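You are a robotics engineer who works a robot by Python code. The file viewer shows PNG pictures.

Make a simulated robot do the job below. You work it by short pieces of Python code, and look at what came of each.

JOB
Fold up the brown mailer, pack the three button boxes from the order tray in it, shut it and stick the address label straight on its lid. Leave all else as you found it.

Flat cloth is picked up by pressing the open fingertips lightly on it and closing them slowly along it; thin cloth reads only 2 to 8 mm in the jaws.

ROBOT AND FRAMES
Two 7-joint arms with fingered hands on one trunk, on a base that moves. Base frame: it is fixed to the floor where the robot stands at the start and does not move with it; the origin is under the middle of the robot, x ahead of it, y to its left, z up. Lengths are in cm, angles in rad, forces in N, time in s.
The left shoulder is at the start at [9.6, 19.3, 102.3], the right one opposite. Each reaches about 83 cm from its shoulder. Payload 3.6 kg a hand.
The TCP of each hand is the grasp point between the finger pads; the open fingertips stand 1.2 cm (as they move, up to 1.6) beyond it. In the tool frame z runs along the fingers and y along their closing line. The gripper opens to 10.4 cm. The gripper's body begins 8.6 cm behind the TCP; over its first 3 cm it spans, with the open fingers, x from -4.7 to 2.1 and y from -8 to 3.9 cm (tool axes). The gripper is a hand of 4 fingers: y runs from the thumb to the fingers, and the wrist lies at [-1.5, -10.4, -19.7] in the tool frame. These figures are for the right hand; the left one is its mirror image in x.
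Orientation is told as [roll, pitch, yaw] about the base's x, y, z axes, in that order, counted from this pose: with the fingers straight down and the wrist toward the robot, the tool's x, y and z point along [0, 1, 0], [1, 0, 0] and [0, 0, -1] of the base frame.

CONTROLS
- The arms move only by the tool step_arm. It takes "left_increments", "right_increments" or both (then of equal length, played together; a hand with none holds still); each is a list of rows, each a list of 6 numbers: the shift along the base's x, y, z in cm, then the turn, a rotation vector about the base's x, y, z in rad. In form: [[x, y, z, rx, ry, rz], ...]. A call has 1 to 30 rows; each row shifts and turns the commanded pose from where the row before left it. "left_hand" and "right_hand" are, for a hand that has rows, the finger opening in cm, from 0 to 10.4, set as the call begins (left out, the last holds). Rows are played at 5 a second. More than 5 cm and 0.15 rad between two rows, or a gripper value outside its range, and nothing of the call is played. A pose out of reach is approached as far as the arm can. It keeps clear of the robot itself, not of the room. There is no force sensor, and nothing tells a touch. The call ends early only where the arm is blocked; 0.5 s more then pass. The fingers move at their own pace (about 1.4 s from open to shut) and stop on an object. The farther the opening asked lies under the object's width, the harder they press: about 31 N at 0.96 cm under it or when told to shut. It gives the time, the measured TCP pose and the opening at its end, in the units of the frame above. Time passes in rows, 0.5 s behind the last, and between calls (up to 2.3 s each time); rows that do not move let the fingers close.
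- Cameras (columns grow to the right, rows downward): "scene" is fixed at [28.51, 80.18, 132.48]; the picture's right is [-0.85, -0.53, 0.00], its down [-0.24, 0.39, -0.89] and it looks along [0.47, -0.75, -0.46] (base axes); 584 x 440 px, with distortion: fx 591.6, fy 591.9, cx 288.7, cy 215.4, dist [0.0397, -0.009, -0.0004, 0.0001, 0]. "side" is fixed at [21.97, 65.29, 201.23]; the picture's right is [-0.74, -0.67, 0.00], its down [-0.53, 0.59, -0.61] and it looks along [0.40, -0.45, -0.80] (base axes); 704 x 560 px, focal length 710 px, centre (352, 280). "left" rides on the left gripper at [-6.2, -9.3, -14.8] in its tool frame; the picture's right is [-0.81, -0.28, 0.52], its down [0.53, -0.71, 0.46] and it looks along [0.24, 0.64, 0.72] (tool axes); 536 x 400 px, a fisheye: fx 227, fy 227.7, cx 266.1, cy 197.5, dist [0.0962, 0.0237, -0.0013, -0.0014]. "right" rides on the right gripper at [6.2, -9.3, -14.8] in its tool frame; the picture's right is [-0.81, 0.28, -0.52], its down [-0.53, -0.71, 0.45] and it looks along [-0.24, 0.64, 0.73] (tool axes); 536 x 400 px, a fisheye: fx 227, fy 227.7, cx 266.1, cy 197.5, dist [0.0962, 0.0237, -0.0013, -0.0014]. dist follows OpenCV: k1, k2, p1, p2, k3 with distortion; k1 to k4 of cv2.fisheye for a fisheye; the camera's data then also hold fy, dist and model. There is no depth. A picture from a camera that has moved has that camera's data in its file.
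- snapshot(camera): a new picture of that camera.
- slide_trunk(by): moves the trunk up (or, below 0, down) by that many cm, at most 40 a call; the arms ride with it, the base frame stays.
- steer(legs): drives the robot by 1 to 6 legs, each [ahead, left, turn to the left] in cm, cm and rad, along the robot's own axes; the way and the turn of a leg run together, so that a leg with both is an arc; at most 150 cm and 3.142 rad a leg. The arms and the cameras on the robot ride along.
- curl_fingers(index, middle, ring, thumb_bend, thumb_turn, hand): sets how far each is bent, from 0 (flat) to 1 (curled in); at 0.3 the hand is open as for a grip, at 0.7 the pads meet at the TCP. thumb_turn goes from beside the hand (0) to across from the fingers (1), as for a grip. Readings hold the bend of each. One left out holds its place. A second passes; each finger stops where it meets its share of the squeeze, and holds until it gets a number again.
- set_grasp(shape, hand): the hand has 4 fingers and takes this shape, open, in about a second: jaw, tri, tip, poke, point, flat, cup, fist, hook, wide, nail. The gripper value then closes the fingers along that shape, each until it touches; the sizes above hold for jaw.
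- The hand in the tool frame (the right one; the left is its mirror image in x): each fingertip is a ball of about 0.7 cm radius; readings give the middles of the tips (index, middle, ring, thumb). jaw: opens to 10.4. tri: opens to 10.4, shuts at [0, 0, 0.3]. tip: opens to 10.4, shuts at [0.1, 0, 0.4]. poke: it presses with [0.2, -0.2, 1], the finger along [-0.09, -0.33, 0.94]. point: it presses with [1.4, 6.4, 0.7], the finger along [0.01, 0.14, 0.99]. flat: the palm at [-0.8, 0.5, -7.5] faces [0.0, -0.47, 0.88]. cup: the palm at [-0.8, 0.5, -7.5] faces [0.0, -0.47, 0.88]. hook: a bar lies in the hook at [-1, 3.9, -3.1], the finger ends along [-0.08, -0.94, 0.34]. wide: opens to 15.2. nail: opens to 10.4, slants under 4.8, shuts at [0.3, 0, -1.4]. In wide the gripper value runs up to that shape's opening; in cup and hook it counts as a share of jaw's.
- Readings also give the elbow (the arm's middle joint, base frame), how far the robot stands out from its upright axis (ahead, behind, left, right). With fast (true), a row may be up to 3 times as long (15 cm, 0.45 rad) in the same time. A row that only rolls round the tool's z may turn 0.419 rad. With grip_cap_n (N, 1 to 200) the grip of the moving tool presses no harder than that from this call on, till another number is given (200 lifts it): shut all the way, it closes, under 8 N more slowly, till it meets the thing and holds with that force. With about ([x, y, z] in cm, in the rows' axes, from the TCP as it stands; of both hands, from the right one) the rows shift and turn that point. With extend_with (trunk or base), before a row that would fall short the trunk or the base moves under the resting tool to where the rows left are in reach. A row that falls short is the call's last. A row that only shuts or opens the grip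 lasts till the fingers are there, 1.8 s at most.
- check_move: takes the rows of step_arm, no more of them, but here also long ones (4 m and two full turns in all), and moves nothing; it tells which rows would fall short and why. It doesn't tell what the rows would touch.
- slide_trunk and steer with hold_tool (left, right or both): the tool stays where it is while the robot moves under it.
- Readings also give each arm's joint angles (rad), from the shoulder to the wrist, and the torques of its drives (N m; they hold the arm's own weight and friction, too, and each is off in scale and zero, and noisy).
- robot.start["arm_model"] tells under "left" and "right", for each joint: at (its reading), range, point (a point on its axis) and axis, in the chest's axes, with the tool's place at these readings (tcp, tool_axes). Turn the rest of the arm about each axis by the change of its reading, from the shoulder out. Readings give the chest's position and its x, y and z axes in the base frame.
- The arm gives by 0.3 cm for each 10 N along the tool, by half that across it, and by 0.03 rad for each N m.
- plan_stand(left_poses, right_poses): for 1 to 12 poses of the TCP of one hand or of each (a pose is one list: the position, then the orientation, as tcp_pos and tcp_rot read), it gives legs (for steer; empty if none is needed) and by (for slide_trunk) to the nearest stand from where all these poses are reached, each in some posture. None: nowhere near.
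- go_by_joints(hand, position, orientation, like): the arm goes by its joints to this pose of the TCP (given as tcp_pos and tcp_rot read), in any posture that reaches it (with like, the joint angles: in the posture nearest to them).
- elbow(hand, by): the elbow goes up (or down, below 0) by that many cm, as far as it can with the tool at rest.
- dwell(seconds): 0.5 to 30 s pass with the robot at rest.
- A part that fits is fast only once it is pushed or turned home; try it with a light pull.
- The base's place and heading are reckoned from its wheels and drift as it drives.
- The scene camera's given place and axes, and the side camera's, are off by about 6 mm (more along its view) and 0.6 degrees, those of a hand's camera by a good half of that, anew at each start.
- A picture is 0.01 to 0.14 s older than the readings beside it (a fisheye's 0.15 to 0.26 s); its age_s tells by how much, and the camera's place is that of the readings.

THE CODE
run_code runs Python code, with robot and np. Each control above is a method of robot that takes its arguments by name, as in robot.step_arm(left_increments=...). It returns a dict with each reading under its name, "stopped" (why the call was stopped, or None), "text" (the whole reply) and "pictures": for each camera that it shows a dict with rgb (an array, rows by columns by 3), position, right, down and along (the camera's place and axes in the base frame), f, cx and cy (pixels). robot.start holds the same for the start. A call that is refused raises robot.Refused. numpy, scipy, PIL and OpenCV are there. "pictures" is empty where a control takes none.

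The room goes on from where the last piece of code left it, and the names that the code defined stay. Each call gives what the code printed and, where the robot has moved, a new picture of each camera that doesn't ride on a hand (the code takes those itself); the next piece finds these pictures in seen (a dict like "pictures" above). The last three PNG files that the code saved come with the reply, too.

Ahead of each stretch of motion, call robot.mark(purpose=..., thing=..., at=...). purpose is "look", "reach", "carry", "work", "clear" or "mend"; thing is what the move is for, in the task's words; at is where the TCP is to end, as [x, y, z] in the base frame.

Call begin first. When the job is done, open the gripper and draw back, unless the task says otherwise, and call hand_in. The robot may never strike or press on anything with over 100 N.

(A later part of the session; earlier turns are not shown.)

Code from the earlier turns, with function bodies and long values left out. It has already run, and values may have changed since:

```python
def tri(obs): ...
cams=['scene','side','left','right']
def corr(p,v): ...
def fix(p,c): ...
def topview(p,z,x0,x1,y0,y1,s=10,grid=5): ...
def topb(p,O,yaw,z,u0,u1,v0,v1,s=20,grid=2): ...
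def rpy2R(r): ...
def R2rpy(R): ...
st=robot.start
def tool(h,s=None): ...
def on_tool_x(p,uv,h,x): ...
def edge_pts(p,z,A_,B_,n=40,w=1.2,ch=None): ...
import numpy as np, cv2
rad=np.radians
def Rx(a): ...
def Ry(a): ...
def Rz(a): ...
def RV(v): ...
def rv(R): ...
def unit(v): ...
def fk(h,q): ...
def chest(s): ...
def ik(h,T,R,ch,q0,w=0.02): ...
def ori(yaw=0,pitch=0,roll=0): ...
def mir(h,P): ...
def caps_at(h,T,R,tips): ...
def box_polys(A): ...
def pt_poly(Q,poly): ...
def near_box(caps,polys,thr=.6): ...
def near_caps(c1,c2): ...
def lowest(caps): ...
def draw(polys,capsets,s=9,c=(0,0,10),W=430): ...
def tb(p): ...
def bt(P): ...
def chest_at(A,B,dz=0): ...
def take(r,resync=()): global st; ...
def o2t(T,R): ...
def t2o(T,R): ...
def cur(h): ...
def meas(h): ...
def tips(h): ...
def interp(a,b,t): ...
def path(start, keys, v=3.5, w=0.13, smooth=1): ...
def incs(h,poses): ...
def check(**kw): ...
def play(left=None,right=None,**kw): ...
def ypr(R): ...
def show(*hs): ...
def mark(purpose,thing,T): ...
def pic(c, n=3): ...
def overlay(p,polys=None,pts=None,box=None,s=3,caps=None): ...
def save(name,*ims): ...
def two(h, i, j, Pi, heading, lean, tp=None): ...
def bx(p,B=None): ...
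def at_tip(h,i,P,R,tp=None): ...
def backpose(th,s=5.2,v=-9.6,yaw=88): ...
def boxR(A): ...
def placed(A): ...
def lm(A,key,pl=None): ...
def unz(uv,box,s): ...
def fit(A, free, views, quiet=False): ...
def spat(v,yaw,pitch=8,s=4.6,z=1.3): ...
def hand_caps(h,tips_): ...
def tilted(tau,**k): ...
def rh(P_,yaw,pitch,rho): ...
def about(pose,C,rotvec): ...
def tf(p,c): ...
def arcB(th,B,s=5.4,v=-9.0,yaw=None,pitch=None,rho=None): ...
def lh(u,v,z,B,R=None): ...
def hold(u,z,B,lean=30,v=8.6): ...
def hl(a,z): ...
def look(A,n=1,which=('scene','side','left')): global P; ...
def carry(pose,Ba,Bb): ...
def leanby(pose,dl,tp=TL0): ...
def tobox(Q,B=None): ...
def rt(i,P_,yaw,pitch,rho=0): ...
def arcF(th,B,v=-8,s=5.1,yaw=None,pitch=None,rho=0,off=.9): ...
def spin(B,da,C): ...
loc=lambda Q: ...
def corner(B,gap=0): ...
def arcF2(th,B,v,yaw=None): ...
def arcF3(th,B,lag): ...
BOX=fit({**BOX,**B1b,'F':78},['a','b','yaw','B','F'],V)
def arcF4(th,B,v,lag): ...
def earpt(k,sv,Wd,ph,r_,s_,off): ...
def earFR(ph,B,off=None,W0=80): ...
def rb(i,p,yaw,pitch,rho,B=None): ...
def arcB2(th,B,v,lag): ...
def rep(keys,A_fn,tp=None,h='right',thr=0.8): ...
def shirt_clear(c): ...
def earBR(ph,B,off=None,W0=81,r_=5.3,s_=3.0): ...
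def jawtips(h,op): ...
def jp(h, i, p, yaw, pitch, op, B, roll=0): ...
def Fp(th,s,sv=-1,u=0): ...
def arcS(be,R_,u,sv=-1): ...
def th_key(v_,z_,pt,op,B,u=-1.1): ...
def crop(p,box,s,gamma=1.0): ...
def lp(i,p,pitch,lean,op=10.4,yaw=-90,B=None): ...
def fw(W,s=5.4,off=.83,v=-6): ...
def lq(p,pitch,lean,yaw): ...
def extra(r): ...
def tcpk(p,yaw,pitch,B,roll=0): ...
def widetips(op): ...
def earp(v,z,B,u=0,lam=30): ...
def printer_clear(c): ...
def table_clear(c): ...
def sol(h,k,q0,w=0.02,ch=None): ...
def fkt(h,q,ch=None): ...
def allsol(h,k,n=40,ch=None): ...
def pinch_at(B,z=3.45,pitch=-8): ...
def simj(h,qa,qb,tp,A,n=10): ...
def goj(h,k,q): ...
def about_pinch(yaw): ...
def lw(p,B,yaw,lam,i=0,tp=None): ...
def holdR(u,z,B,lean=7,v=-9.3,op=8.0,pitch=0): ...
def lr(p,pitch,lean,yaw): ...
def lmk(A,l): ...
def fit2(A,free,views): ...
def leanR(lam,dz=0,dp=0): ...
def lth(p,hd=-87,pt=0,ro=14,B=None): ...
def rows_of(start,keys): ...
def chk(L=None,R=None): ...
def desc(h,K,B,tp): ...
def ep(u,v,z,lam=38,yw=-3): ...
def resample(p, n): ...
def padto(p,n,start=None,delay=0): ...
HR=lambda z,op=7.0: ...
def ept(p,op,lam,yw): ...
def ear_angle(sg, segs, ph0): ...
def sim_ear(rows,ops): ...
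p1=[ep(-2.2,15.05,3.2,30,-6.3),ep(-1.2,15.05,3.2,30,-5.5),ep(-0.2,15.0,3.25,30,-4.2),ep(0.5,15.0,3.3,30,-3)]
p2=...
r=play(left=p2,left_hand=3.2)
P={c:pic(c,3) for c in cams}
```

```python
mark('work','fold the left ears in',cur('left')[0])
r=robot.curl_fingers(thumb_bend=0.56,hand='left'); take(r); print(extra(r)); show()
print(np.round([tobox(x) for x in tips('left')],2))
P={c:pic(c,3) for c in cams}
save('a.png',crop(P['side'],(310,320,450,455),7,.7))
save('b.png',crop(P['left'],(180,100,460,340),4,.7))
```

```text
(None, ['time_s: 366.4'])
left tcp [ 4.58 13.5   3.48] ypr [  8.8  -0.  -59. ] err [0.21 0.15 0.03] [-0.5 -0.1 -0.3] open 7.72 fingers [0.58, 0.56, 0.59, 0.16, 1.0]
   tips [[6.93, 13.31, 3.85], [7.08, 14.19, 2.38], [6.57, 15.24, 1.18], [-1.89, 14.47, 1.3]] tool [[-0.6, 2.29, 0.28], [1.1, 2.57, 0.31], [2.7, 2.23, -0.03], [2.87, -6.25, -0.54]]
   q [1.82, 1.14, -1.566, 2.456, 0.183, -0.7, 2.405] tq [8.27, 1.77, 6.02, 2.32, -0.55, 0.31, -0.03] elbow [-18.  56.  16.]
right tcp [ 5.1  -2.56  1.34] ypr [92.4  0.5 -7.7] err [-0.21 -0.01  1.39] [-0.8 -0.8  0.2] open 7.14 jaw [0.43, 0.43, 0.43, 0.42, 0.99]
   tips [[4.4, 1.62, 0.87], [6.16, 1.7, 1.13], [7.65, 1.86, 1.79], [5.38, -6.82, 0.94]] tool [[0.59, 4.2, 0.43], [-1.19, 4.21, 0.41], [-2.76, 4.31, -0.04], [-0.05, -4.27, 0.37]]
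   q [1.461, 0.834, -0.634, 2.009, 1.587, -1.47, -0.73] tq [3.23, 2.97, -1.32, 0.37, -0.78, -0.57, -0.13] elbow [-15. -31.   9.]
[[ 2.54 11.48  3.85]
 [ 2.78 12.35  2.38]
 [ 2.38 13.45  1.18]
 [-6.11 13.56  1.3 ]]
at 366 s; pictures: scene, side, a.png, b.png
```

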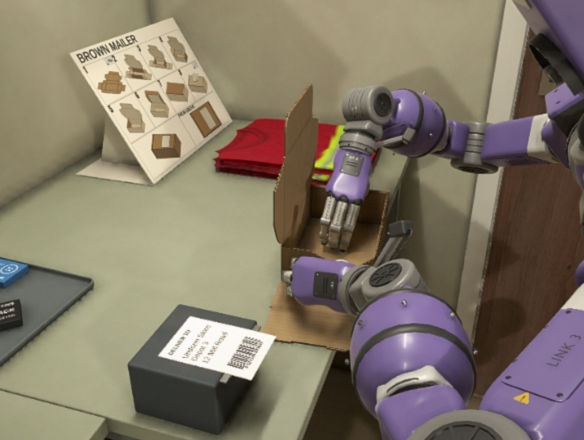

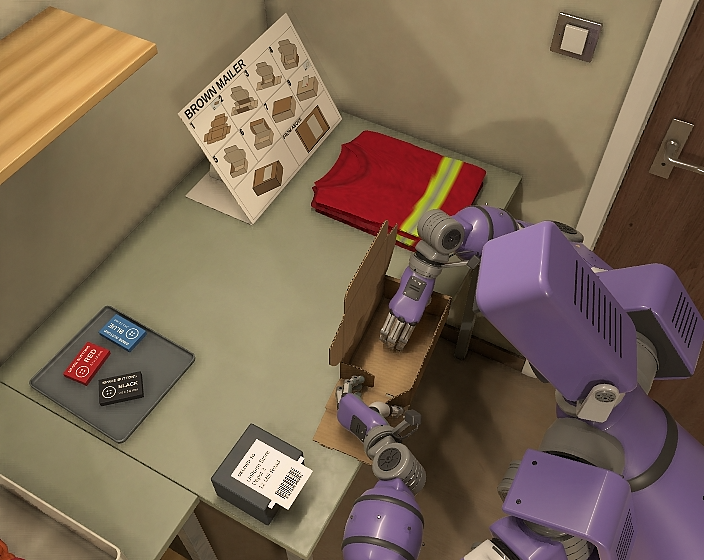

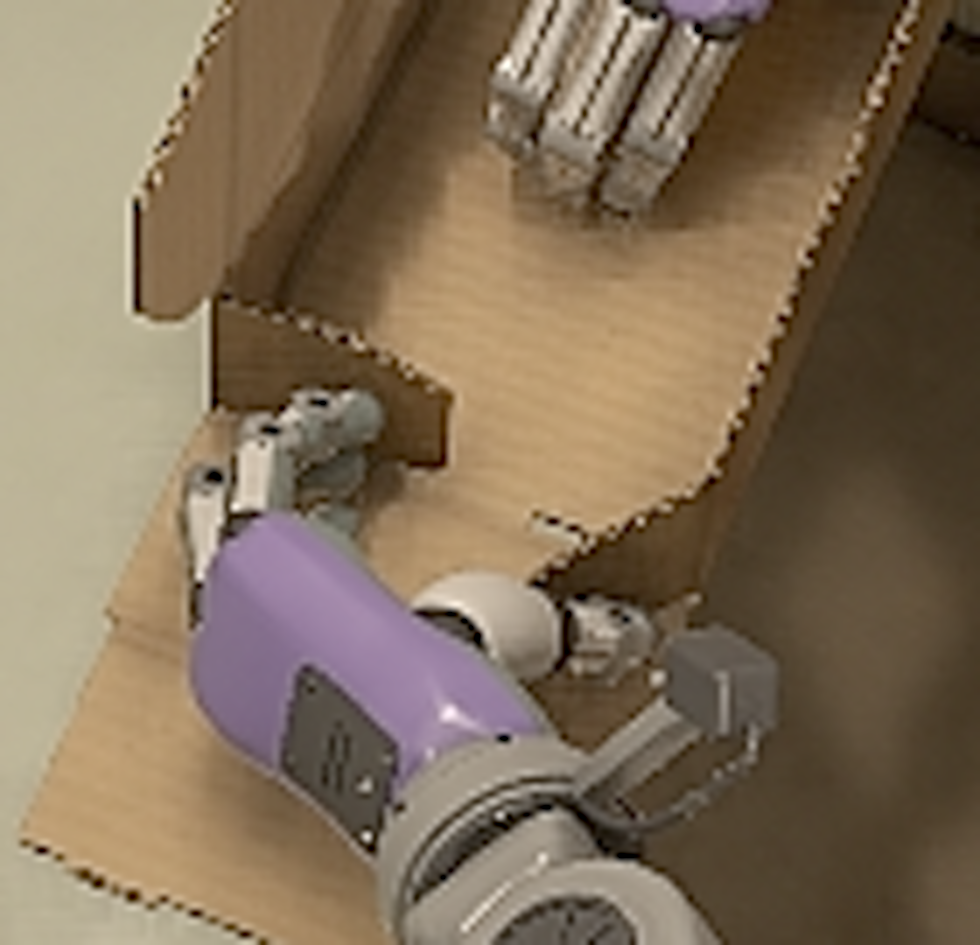

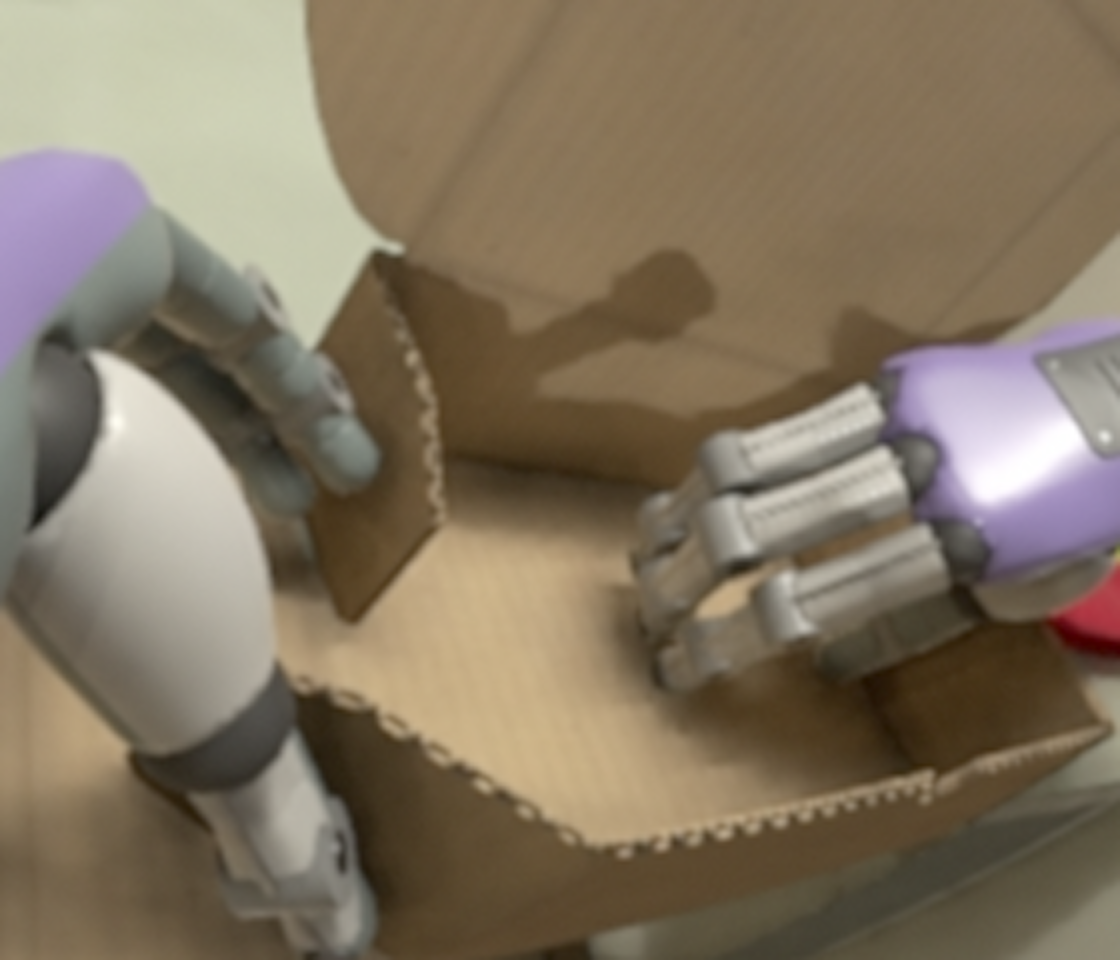

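```python
r=robot.snapshot(camera='left'); print({k:r[k] for k in r if k.startswith('left_') or k=='time_s'})
P={c:pic(c,3) for c in cams}
save('a.png',crop(P['side'],(310,320,450,455),7,.7))
save('b.png',crop(P['right'],(220,20,380,170),6,.8))
```

```text
{}
at 366 s; pictures: a.png, b.png
```

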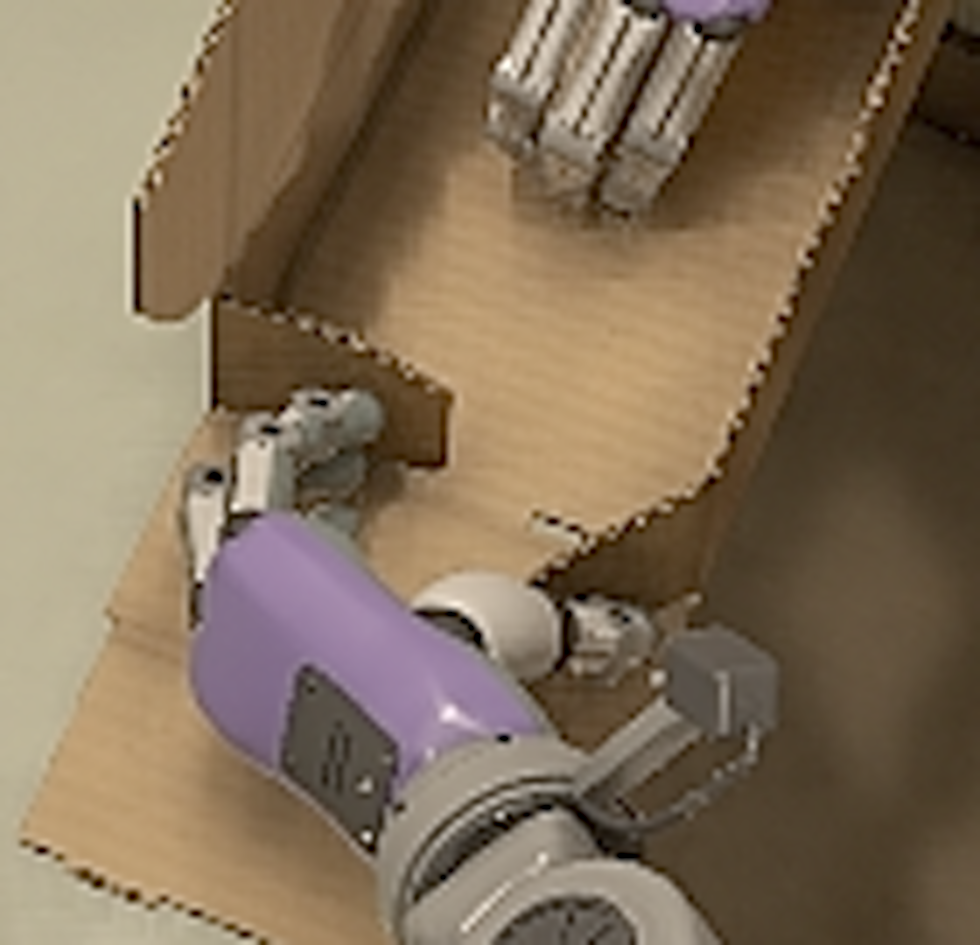

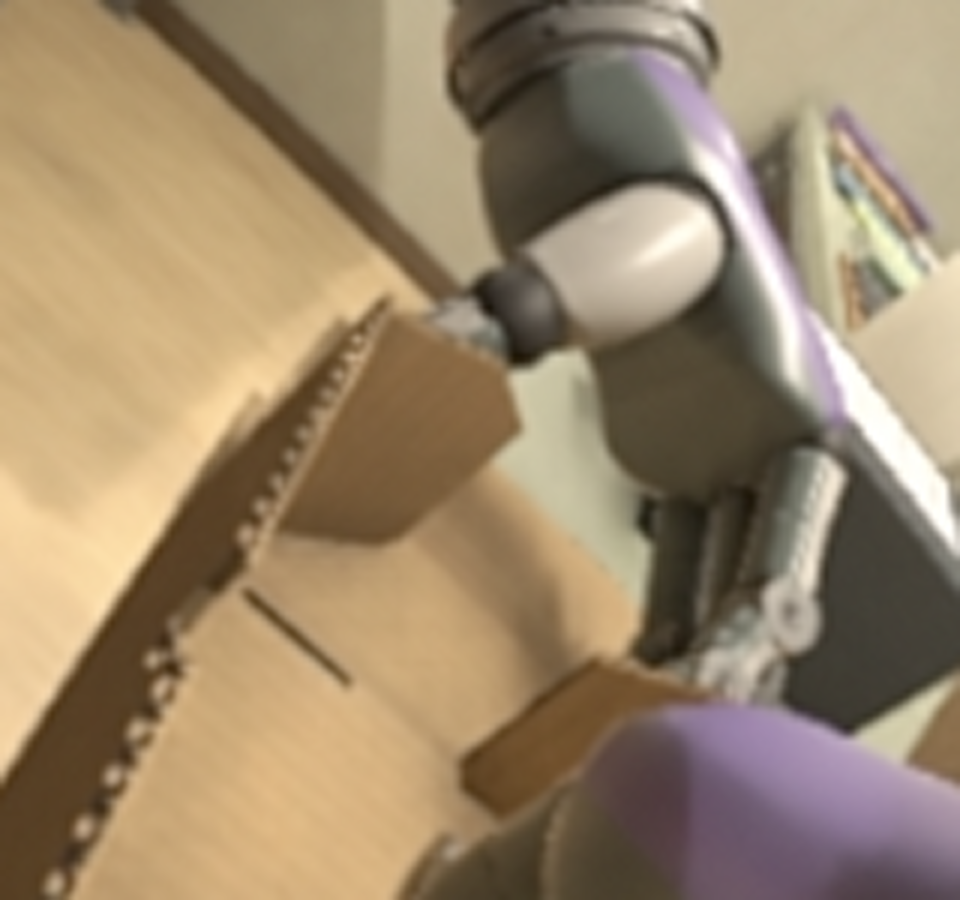

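```python
OPE=5.2; TW=widetips(OPE)
A=fit2(BOX,['eBL','eFL','F','B'],[(P['side'],(310,320),7,[(('eBL',4),(443,466)),(('eBL',3),(450,398)),(('eBL',1),(218,297)),(('eFL',1),(715,480)),(('eFL',2),(590,545))])])
k1=[ep(-1.2,14.2,3.8,30,-2),ep(-3.8,15.6,3.7,29,-11),ept([-9.4,16.6,3.5],OPE,28,-18)]
k2=[ept([-7.2,16.4,3.5],OPE,27,-8),ept([-5.6,16.3,3.5],OPE,26,-1),ept([-4.1,15.9,3.5],OPE,26,2),ept([-3.4,14.6,3.45],OPE,27,3),ept([-3.4,11.5,3.4],OPE,30,5),ept([-3.45,6.5,3.3],OPE,33,6)]
p1=path(cur('left'),k1,v=1.3,w=0.07); p2=path(p1[-1],k2,v=1.1,w=0.06); print(len(p1),len(p2))
print(chk(p1+p2[:30-len(p1)]))
phF,phB=-3,58
for k in p2:
    c=caps_at('left',k[0],k[1],TW); tp=np.array([tobox(k[0]+k[1]@t) for t in TW])
    sT=[(tobox(x[1]),tobox(x[2]),x[3]) for x in c if x[0].startswith('thumb')]; sF=[(tobox(x[1]),tobox(x[2]),x[3]) for x in c if x[0][:-1] in('index','middle','ring')]
    phF,bF,mF=ear_angle(-1,sT,phF); phB,bB,mB=ear_angle(1,sF,phB)
    print(np.round(tobox(k[0]),1),'th',np.round(tp[3],1),'ix',np.round(tp[0],1),'rg',np.round(tp[2],1),'F',phF,[float(x) for x in bF],'B',phB,[float(x) for x in bB],mB)
```

```text
{'eBL': 96.14, 'eFL': 38.34, 'F': 86.42, 'B': 93.71} res [0.14 0.15 0.11 0.23 0.22]
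9 20
['every row is in reach']
[-5.9 15.9  3.6] th [-9.2 16.6  3.5] ix [-2.9 14.3  4. ] rg [-2.4 16.   1.1] F -3.0 [6.7, 0.64] B 58.0 [6.7, 0.27] 2.27
[-5.4 15.9  3.6] th [-8.7 16.5  3.5] ix [-2.3 14.5  4. ] rg [-1.8 16.3  1.1] F -2.0 [6.7, 0.73] B 58.0 [6.7, 0.45] 2.12
[-4.6 16.1  3.6] th [-7.9 16.5  3.5] ix [-1.4 14.8  4. ] rg [-1.1 16.6  1.1] F 3.5 [6.7, 0.73] B 58.0 [6.7, 0.64] 1.85
[-3.9 16.2  3.6] th [-7.3 16.4  3.5] ix [-0.7 15.1  4. ] rg [-0.4 16.9  1.1] F 9.0 [6.6, 0.73] B 58.0 [6.7, 0.91] 1.39
[-3.3 16.3  3.6] th [-6.7 16.4  3.5] ix [-0.  15.3  4. ] rg [ 0.1 17.1  1.1] F 14.5 [5.4, 1.0] B 58.0 [6.7, 1.0] 0.94
[-2.8 16.4  3.6] th [-6.1 16.3  3.5] ix [ 0.5 15.6  4. ] rg [ 0.6 17.4  1.1] F 20.0 [5.4, 1.0] B 58.0 [6.7, 1.0] 0.65
[-2.2 16.5  3.6] th [-5.5 16.3  3.5] ix [ 1.1 15.8  4. ] rg [ 1.2 17.5  1.1] F 26.0 [5.5, 1.0] B 58.0 [6.7, 1.0] 0.51
[-1.5 16.4  3.6] th [-4.9 16.1  3.5] ix [ 1.9 15.8  4. ] rg [ 1.8 17.6  1.1] F 33.0 [5.6, 1.0] B 58.0 [6.7, 1.0] 0.57
[-0.9 16.2  3.6] th [-4.2 15.8  3.5] ix [ 2.5 15.6  4. ] rg [ 2.5 17.4  1.1] F 40.5 [5.6, 1.0] B 58.0 [6.4, 1.0] 0.73
[-0.4 15.7  3.6] th [-3.8 15.2  3.5] ix [ 3.  15.2  4. ] rg [ 2.9 17.   1.1] F 47.5 [5.4, 1.0] B 58.0 [5.8, 1.0] 0.58
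[-0.2 15.   3.6] th [-3.5 14.5  3.5] ix [ 3.2 14.5  3.9] rg [ 3.1 16.3  1.1] F 56.0 [5.0, 1.0] B 58.0 [5.2, 1.0] 0.14
[-0.1 14.1  3.6] th [-3.4 13.6  3.4] ix [ 3.3 13.6  3.9] rg [ 3.2 15.5  1.1] F 66.5 [4.5, 1.0] B 65.0 [4.6, 1.0] 0.01
[-0.1 13.1  3.6] th [-3.4 12.5  3.4] ix [ 3.3 12.7  3.9] rg [ 3.2 14.6  1.1] F 79.5 [4.0, 1.0] B 77.0 [4.1, 1.0] 0.01
[-0.1 12.1  3.6] th [-3.4 11.5  3.4] ix [ 3.3 11.7  3.9] rg [ 3.1 13.6  1.1] F 95.0 [3.7, 1.0] B 91.0 [3.8, 1.0] 0.02
[-0.1 11.1  3.5] th [-3.4 10.5  3.4] ix [ 3.3 10.7  3.8] rg [ 3.1 12.7  1.1] F 110.5 [3.7, 1.0] B 105.5 [3.8, 1.0] 0.02
[-0.1 10.1  3.5] th [-3.4  9.5  3.4] ix [3.3 9.7 3.8] rg [ 3.1 11.7  1.1] F 124.0 [3.9, 1.0] B 119.0 [4.0, 1.0] 0.02
[-0.1  9.1  3.5] th [-3.4  8.5  3.3] ix [3.3 8.8 3.8] rg [ 3.1 10.8  1.1] F 135.0 [4.4, 1.0] B 130.0 [4.4, 1.0] 0.02
[-0.1  8.1  3.5] th [-3.4  7.5  3.3] ix [3.3 7.8 3.8] rg [3.1 9.8 1.1] F 143.0 [5.0, 1.0] B 138.5 [5.0, 1.0] 0.01
[-0.1  7.4  3.5] th [-3.4  6.7  3.3] ix [3.3 7.  3.8] rg [3.  9.1 1.1] F 148.0 [5.5, 1.0] B 143.5 [5.5, 1.0] 0.01
[-0.1  7.1  3.5] th [-3.4  6.5  3.3] ix [3.3 6.8 3.7] rg [3.  8.9 1.1] F 149.0 [5.7, 1.0] B 145.0 [5.6, 1.0] 0.01
at 366 s; pictures: scene, side
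```

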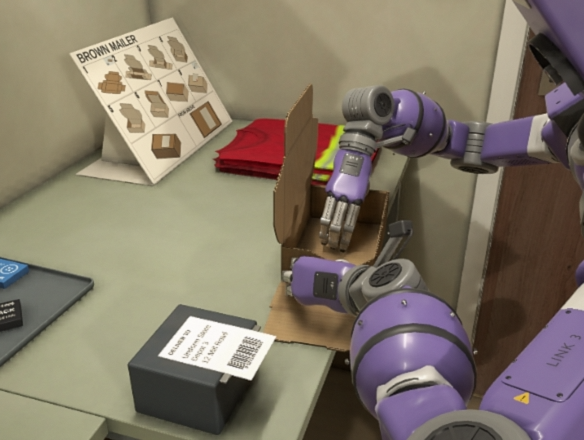

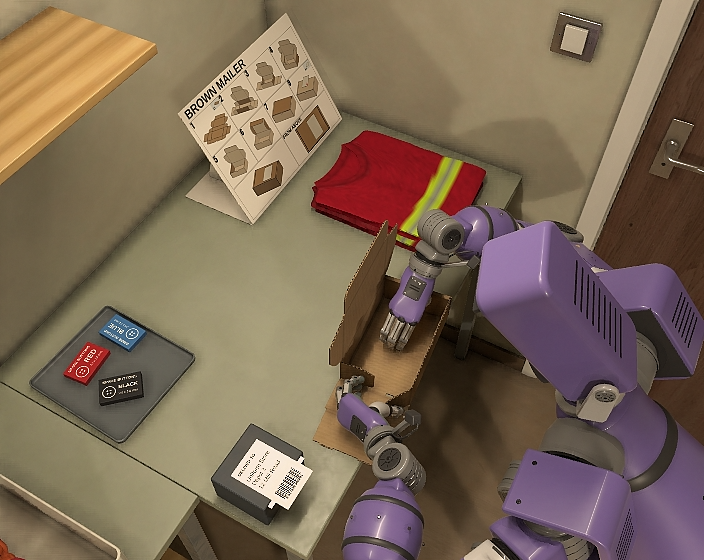

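```python
mark('mend','left ears of the mailer',p1[-1][0])
r=play(left=p1,left_hand=OPE); print(extra(r)); show('left')
print(np.round([tobox(x) for x in tips('left')],2))
P={c:pic(c,3) for c in cams}
save('a.png',crop(P['side'],(310,320,450,455),7,.7))
save('b.png',crop(P['right'],(220,20,380,170),6,.8))
```

```text
(None, ['time_s: 368.7'])
left tcp [-1.86 16.89  3.71] ypr [-12.    0.4 -62.3] err [0.29 0.18 0.07] [-0.4 -0.3  0. ] open 5.19 wide [0.5, 0.5, 0.5, 0.5, 1.0]
   tips [[1.26, 15.61, 4.08], [1.42, 16.37, 2.53], [1.74, 17.4, 1.31], [-5.2, 17.31, 3.58]] tool [[-0.58, 3.32, 0.37], [1.15, 3.31, 0.41], [2.73, 3.4, 0.02], [-0.03, -3.35, 0.3]]
   q [2.356, 1.358, -2.178, 2.402, 0.826, -0.051, 1.679] tq [6.89, -0.86, 5.61, 1.71, -0.07, 0.88, 0.02] elbow [-23.  59.  22.]
[[-2.86 14.37  4.08]
 [-2.62 15.11  2.53]
 [-2.19 16.1   1.31]
 [-9.1  16.74  3.58]]
at 369 s; pictures: scene, side, a.png, b.png
```

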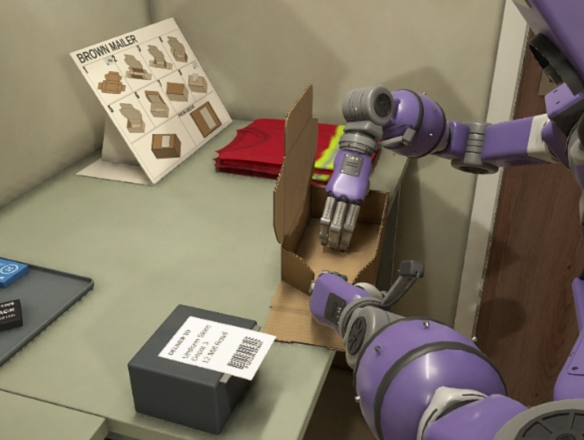

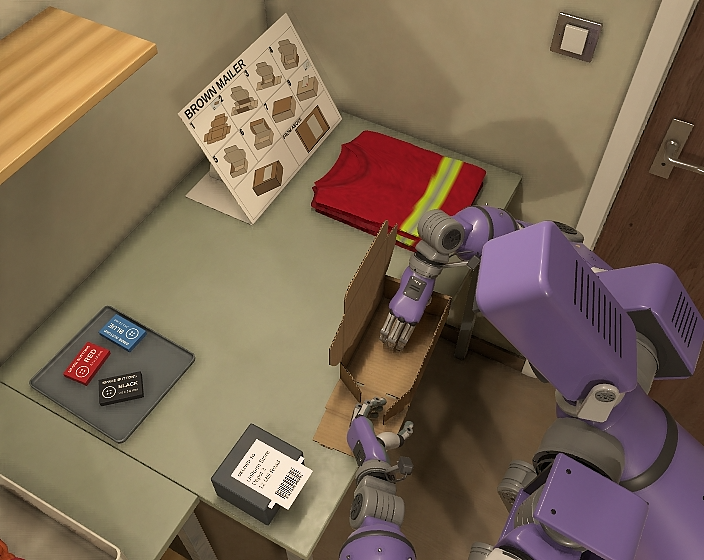

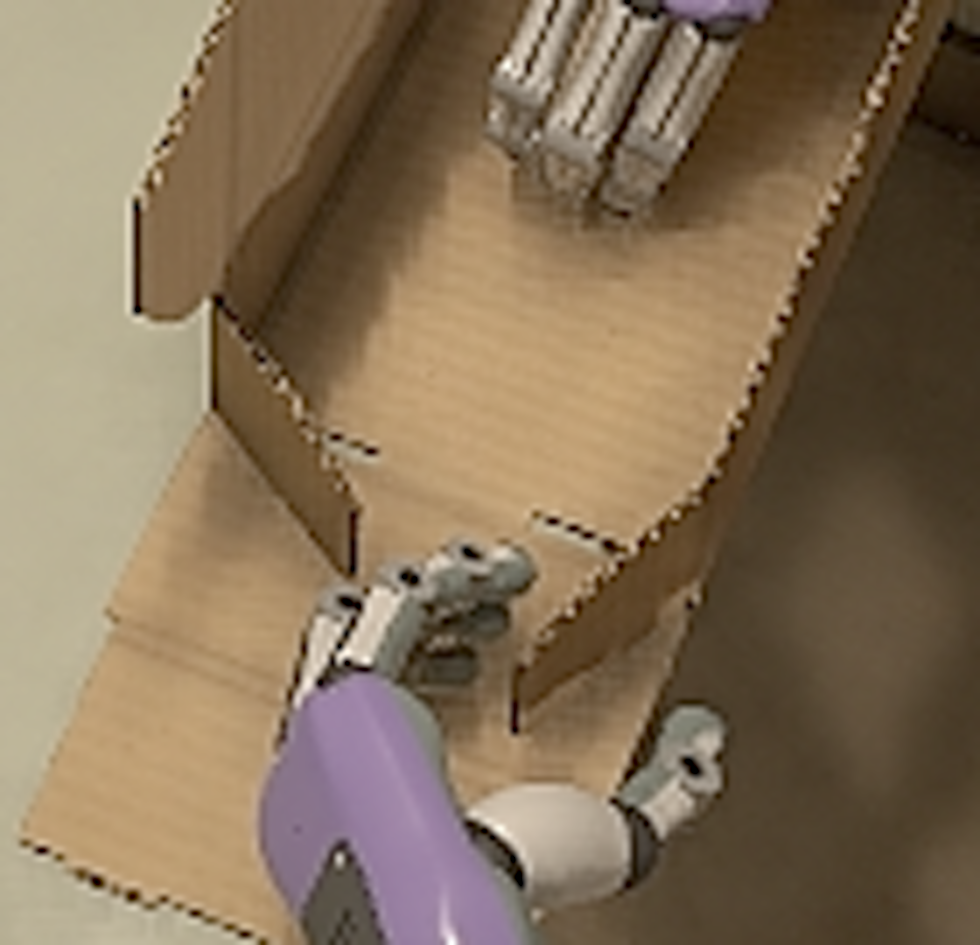

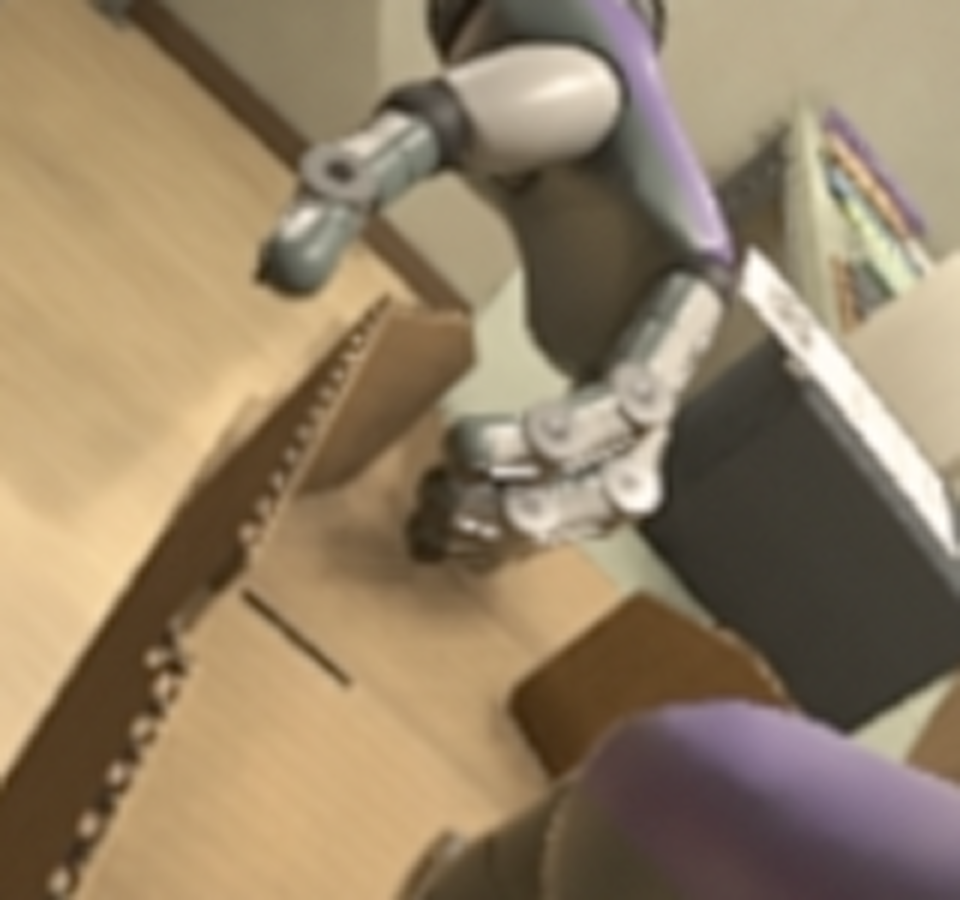

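```python
A=fit2(BOX,['eBL','eFL','F','B'],[(P['side'],(310,320),7,[(('eBL',4),(352,575)),(('eBL',3),(355,508)),(('eBL',1),(218,297)),(('eFL',1),(715,480)),(('eFL',4),(516,732)),(('eFL',3),(518,665))])])
Tm,Rm=meas('left')
def px(o,s,uv): return (np.array(uv)+.5)/s-.5+np.array(o)
for nm,a_,b_ in [('ixDIP',(468,552),(552,432)),('ixPIP',(408,577),(645,400)),('midPIP',(348,602),(632,487)),('thIP',(692,765),(338,172))]:
    X,e=tri([(P['side'],px((310,320),7,a_)),(P['right'],px((220,20),6,b_))]); print(nm,np.round(tobox(X),1),'tool',np.round((X-Tm)@Rm,1),e)
for c in caps_at('left',np.zeros(3),np.eye(3),TW)[:8]: print(c[0],np.round(c[1],1),np.round(c[2],1))
```

```text
{'eBL': 58.59, 'eFL': 25.04, 'F': 88.55, 'B': 92.75} res [0.21 0.12 0.18 0.19 0.04 0.24]
ixDIP [-2.2 15.1  5.6] tool [-1.5  3.7 -1.1] [array([0.8, 0.5]), array([1.1, 0.7])]
ixPIP [-1.1 17.   6.9] tool [-1.7  4.2 -3.6] [array([-0.1, -0.1]), array([-0.2, -0.1])]
midPIP [ 0.4 17.4  5.2] tool [ 0.3  5.4 -3.6] [array([-0.1, -0.1]), array([-0.2, -0.2])]
thIP [-9.3 18.3  5.3] tool [-0.9 -4.  -1.8] [array([-0.9, -0.4]), array([-1.1, -0.8])]
index1 [-0.7  3.1 -7.5] [-0.6  4.5 -3.4]
index2 [-0.6  4.5 -3.4] [-0.6  3.4  0.4]
middle1 [ 1.2  3.7 -7.3] [ 1.1  5.3 -3.1]
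middle2 [ 1.1  5.3 -3.1] [1.1 3.4 0.7]
ring1 [ 3.1  3.1 -7.5] [ 2.9  5.  -3.6]
ring2 [ 2.9  5.  -3.6] [2.8 3.4 0.1]
thumb1 [-0.2 -2.8 -8.8] [-0.1 -3.  -6.1]
thumb2 [-0.1 -3.  -5. ] [ 0.  -3.4  0.3]
at 369 s; pictures: none, as the robot has not moved
```

```python
k2=[ept([-7.3,16.4,3.5],OPE,27,-8),ept([-5.7,16.25,3.5],OPE,26,-1),ept([-4.2,15.8,3.5],OPE,26,2),ept([-3.55,14.5,3.45],OPE,27,3),ept([-3.55,11.5,3.4],OPE,30,5),ept([-3.55,9.5,3.35],OPE,31,5)]
p2=path(cur('left'),k2,v=1.15,w=0.06); print(len(p2),chk(p2))
mark('work','fold the left ears in',ept([-3.55,6.3,3.3],OPE,33,5)[0])
r=play(left=p2); print(extra(r)); show()
print(np.round([tobox(x) for x in tips('left')],2))
P={c:pic(c,3) for c in cams}
save('a.png',crop(P['side'],(310,320,450,455),7,.7))
save('b.png',crop(P['left'],(180,100,460,340),4,.7))
```

```text
17 ['every row is in reach']
(None, ['time_s: 372.5'])
left tcp [ 4.68 11.75  3.54] ypr [ 10.8   0.2 -59.4] err [0.36 0.16 0.03] [-0.4 -0.2 -0.3] open 5.19 wide [0.5, 0.5, 0.5, 0.5, 1.0]
   tips [[7.96, 11.74, 3.86], [7.89, 12.6, 2.35], [7.77, 13.74, 1.19], [1.35, 10.86, 3.39]] tool [[-0.58, 3.22, 0.38], [1.15, 3.31, 0.41], [2.73, 3.4, 0.02], [-0.01, -3.44, 0.29]]
   q [1.669, 1.052, -1.41, 2.471, 0.182, -0.833, 2.367] tq [8.53, 1.32, 6.09, 2.73, -0.65, 0.65, 0.01] elbow [-17.  55.  13.]
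right tcp [ 5.1  -2.41  1.24] ypr [92.3  0.6 -7.6] err [-0.21  0.14  1.29] [-0.7 -0.7  0.1] open 6.87 jaw [0.43, 0.43, 0.43, 0.43, 1.0]
   tips [[4.4, 1.77, 0.78], [6.16, 1.84, 1.04], [7.65, 2.0, 1.69], [5.32, -6.79, 0.95]] tool [[0.59, 4.2, 0.43], [-1.19, 4.21, 0.41], [-2.76, 4.31, -0.04], [-0.02, -4.39, 0.25]]
   q [1.459, 0.836, -0.634, 2.011, 1.587, -1.47, -0.726] tq [4.72, 2.92, -1.57, 0.8, -1.09, -0.71, -0.14] elbow [-15. -31.   8.]
[[ 3.4   9.82  3.86]
 [ 3.42 10.68  2.35]
 [ 3.42 11.82  1.19]
 [-3.27  9.64  3.39]]
at 372 s; pictures: scene, side, a.png, b.png
```

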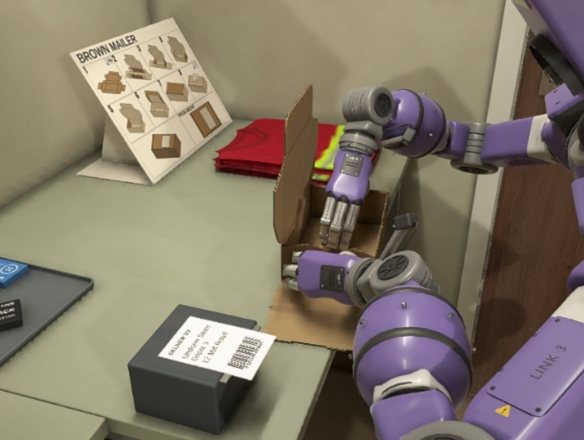

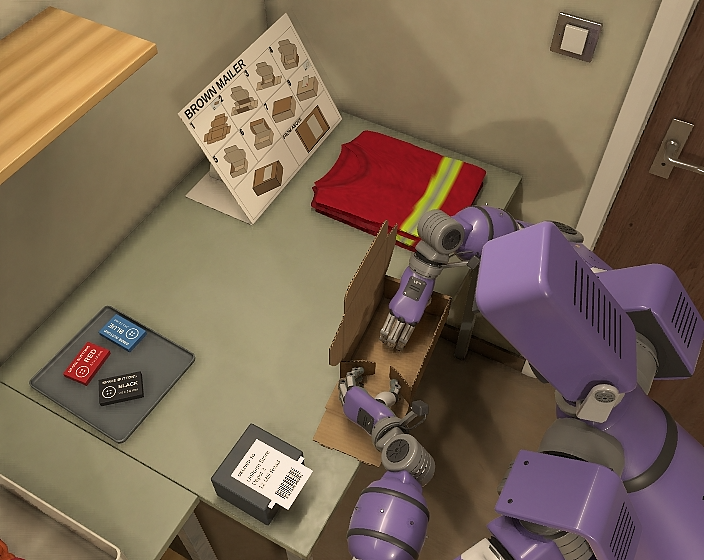

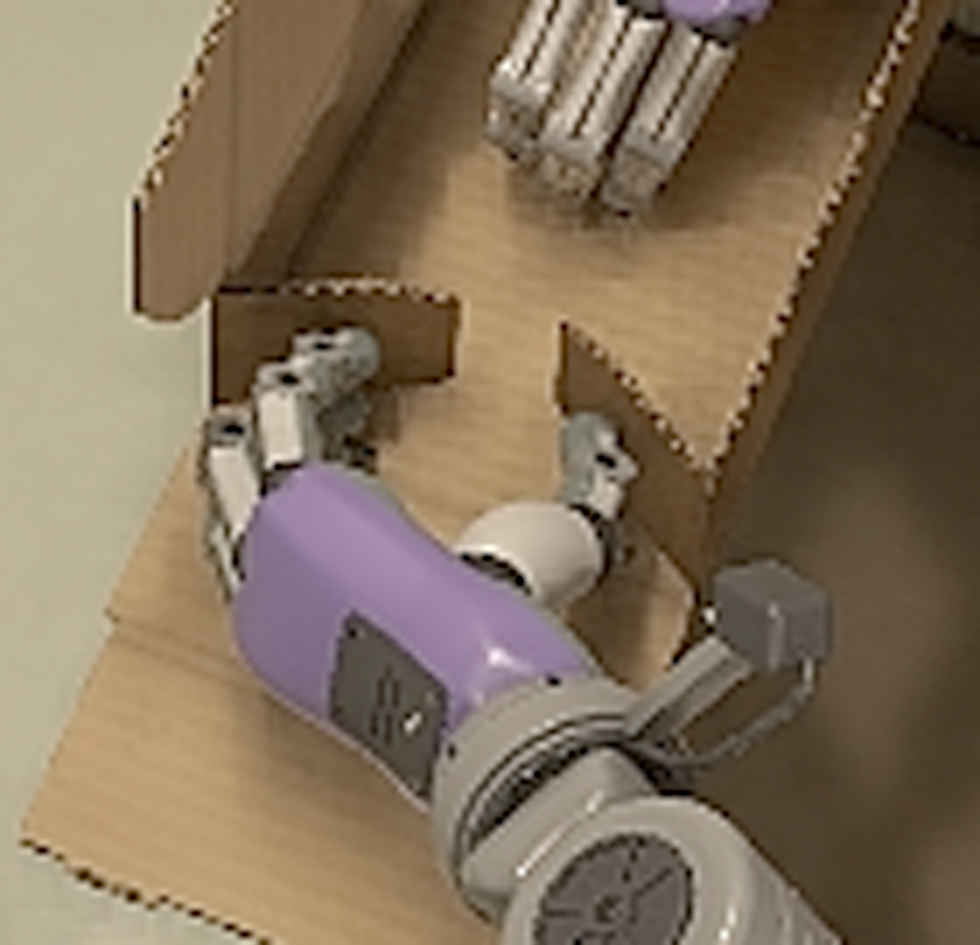

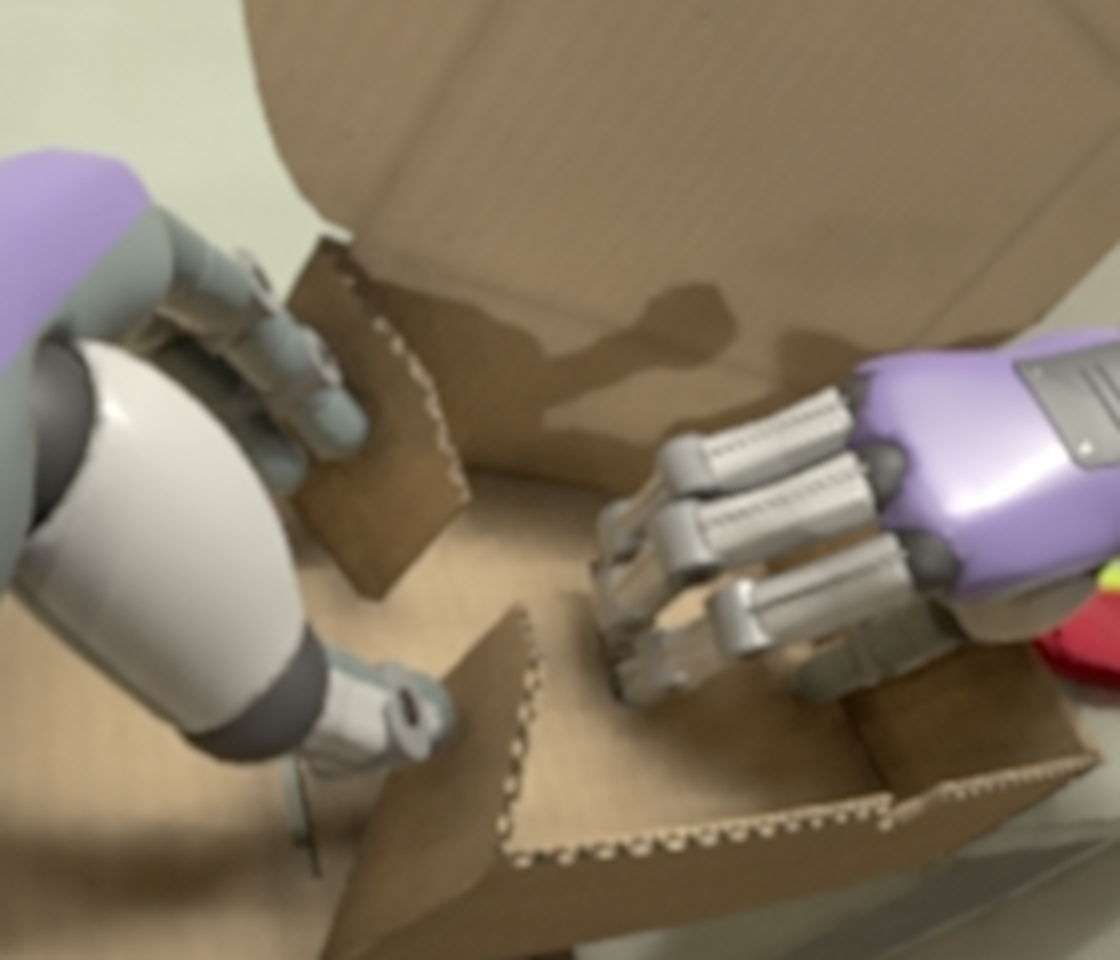

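```python
kf=ept([-3.65,6.15,3.3],OPE,33,5)
p3=path(cur('left'),[kf],v=1.0); p3+=[p3[-1]]
mark('work','fold the left ears in',kf[0])
r=play(left=p3); print(extra(r)); show('left')
print(np.round([tobox(x) for x in tips('left')],2))
P={c:pic(c,2) for c in cams}
save('a.png',crop(P['side'],(310,320,450,455),7,.7))
```

```text
(None, ['time_s: 373.9'])
left tcp [4.6  8.35 3.41] ypr [ 10.8   0.1 -57.3] err [ 0.03  0.11 -0.05] [-0.3 -0.2 -0.2] open 5.24 wide [0.5, 0.5, 0.5, 0.51, 1.0]
   tips [[7.93, 8.33, 3.7], [7.81, 9.25, 2.23], [7.67, 10.43, 1.11], [1.27, 7.46, 3.26]] tool [[-0.59, 3.26, 0.39], [1.15, 3.31, 0.41], [2.73, 3.4, 0.02], [-0.01, -3.44, 0.29]]
   q [1.691, 0.899, -1.41, 2.449, 0.211, -0.986, 2.334] tq [9.69, 1.67, 5.72, 2.16, -0.6, 0.57, -0.05] elbow [-13.  52.  11.]
[[ 3.01  6.43  3.7 ]
 [ 2.98  7.35  2.23]
 [ 2.98  8.54  1.11]
 [-3.7   6.26  3.26]]
at 374 s; pictures: scene, side, a.png
```

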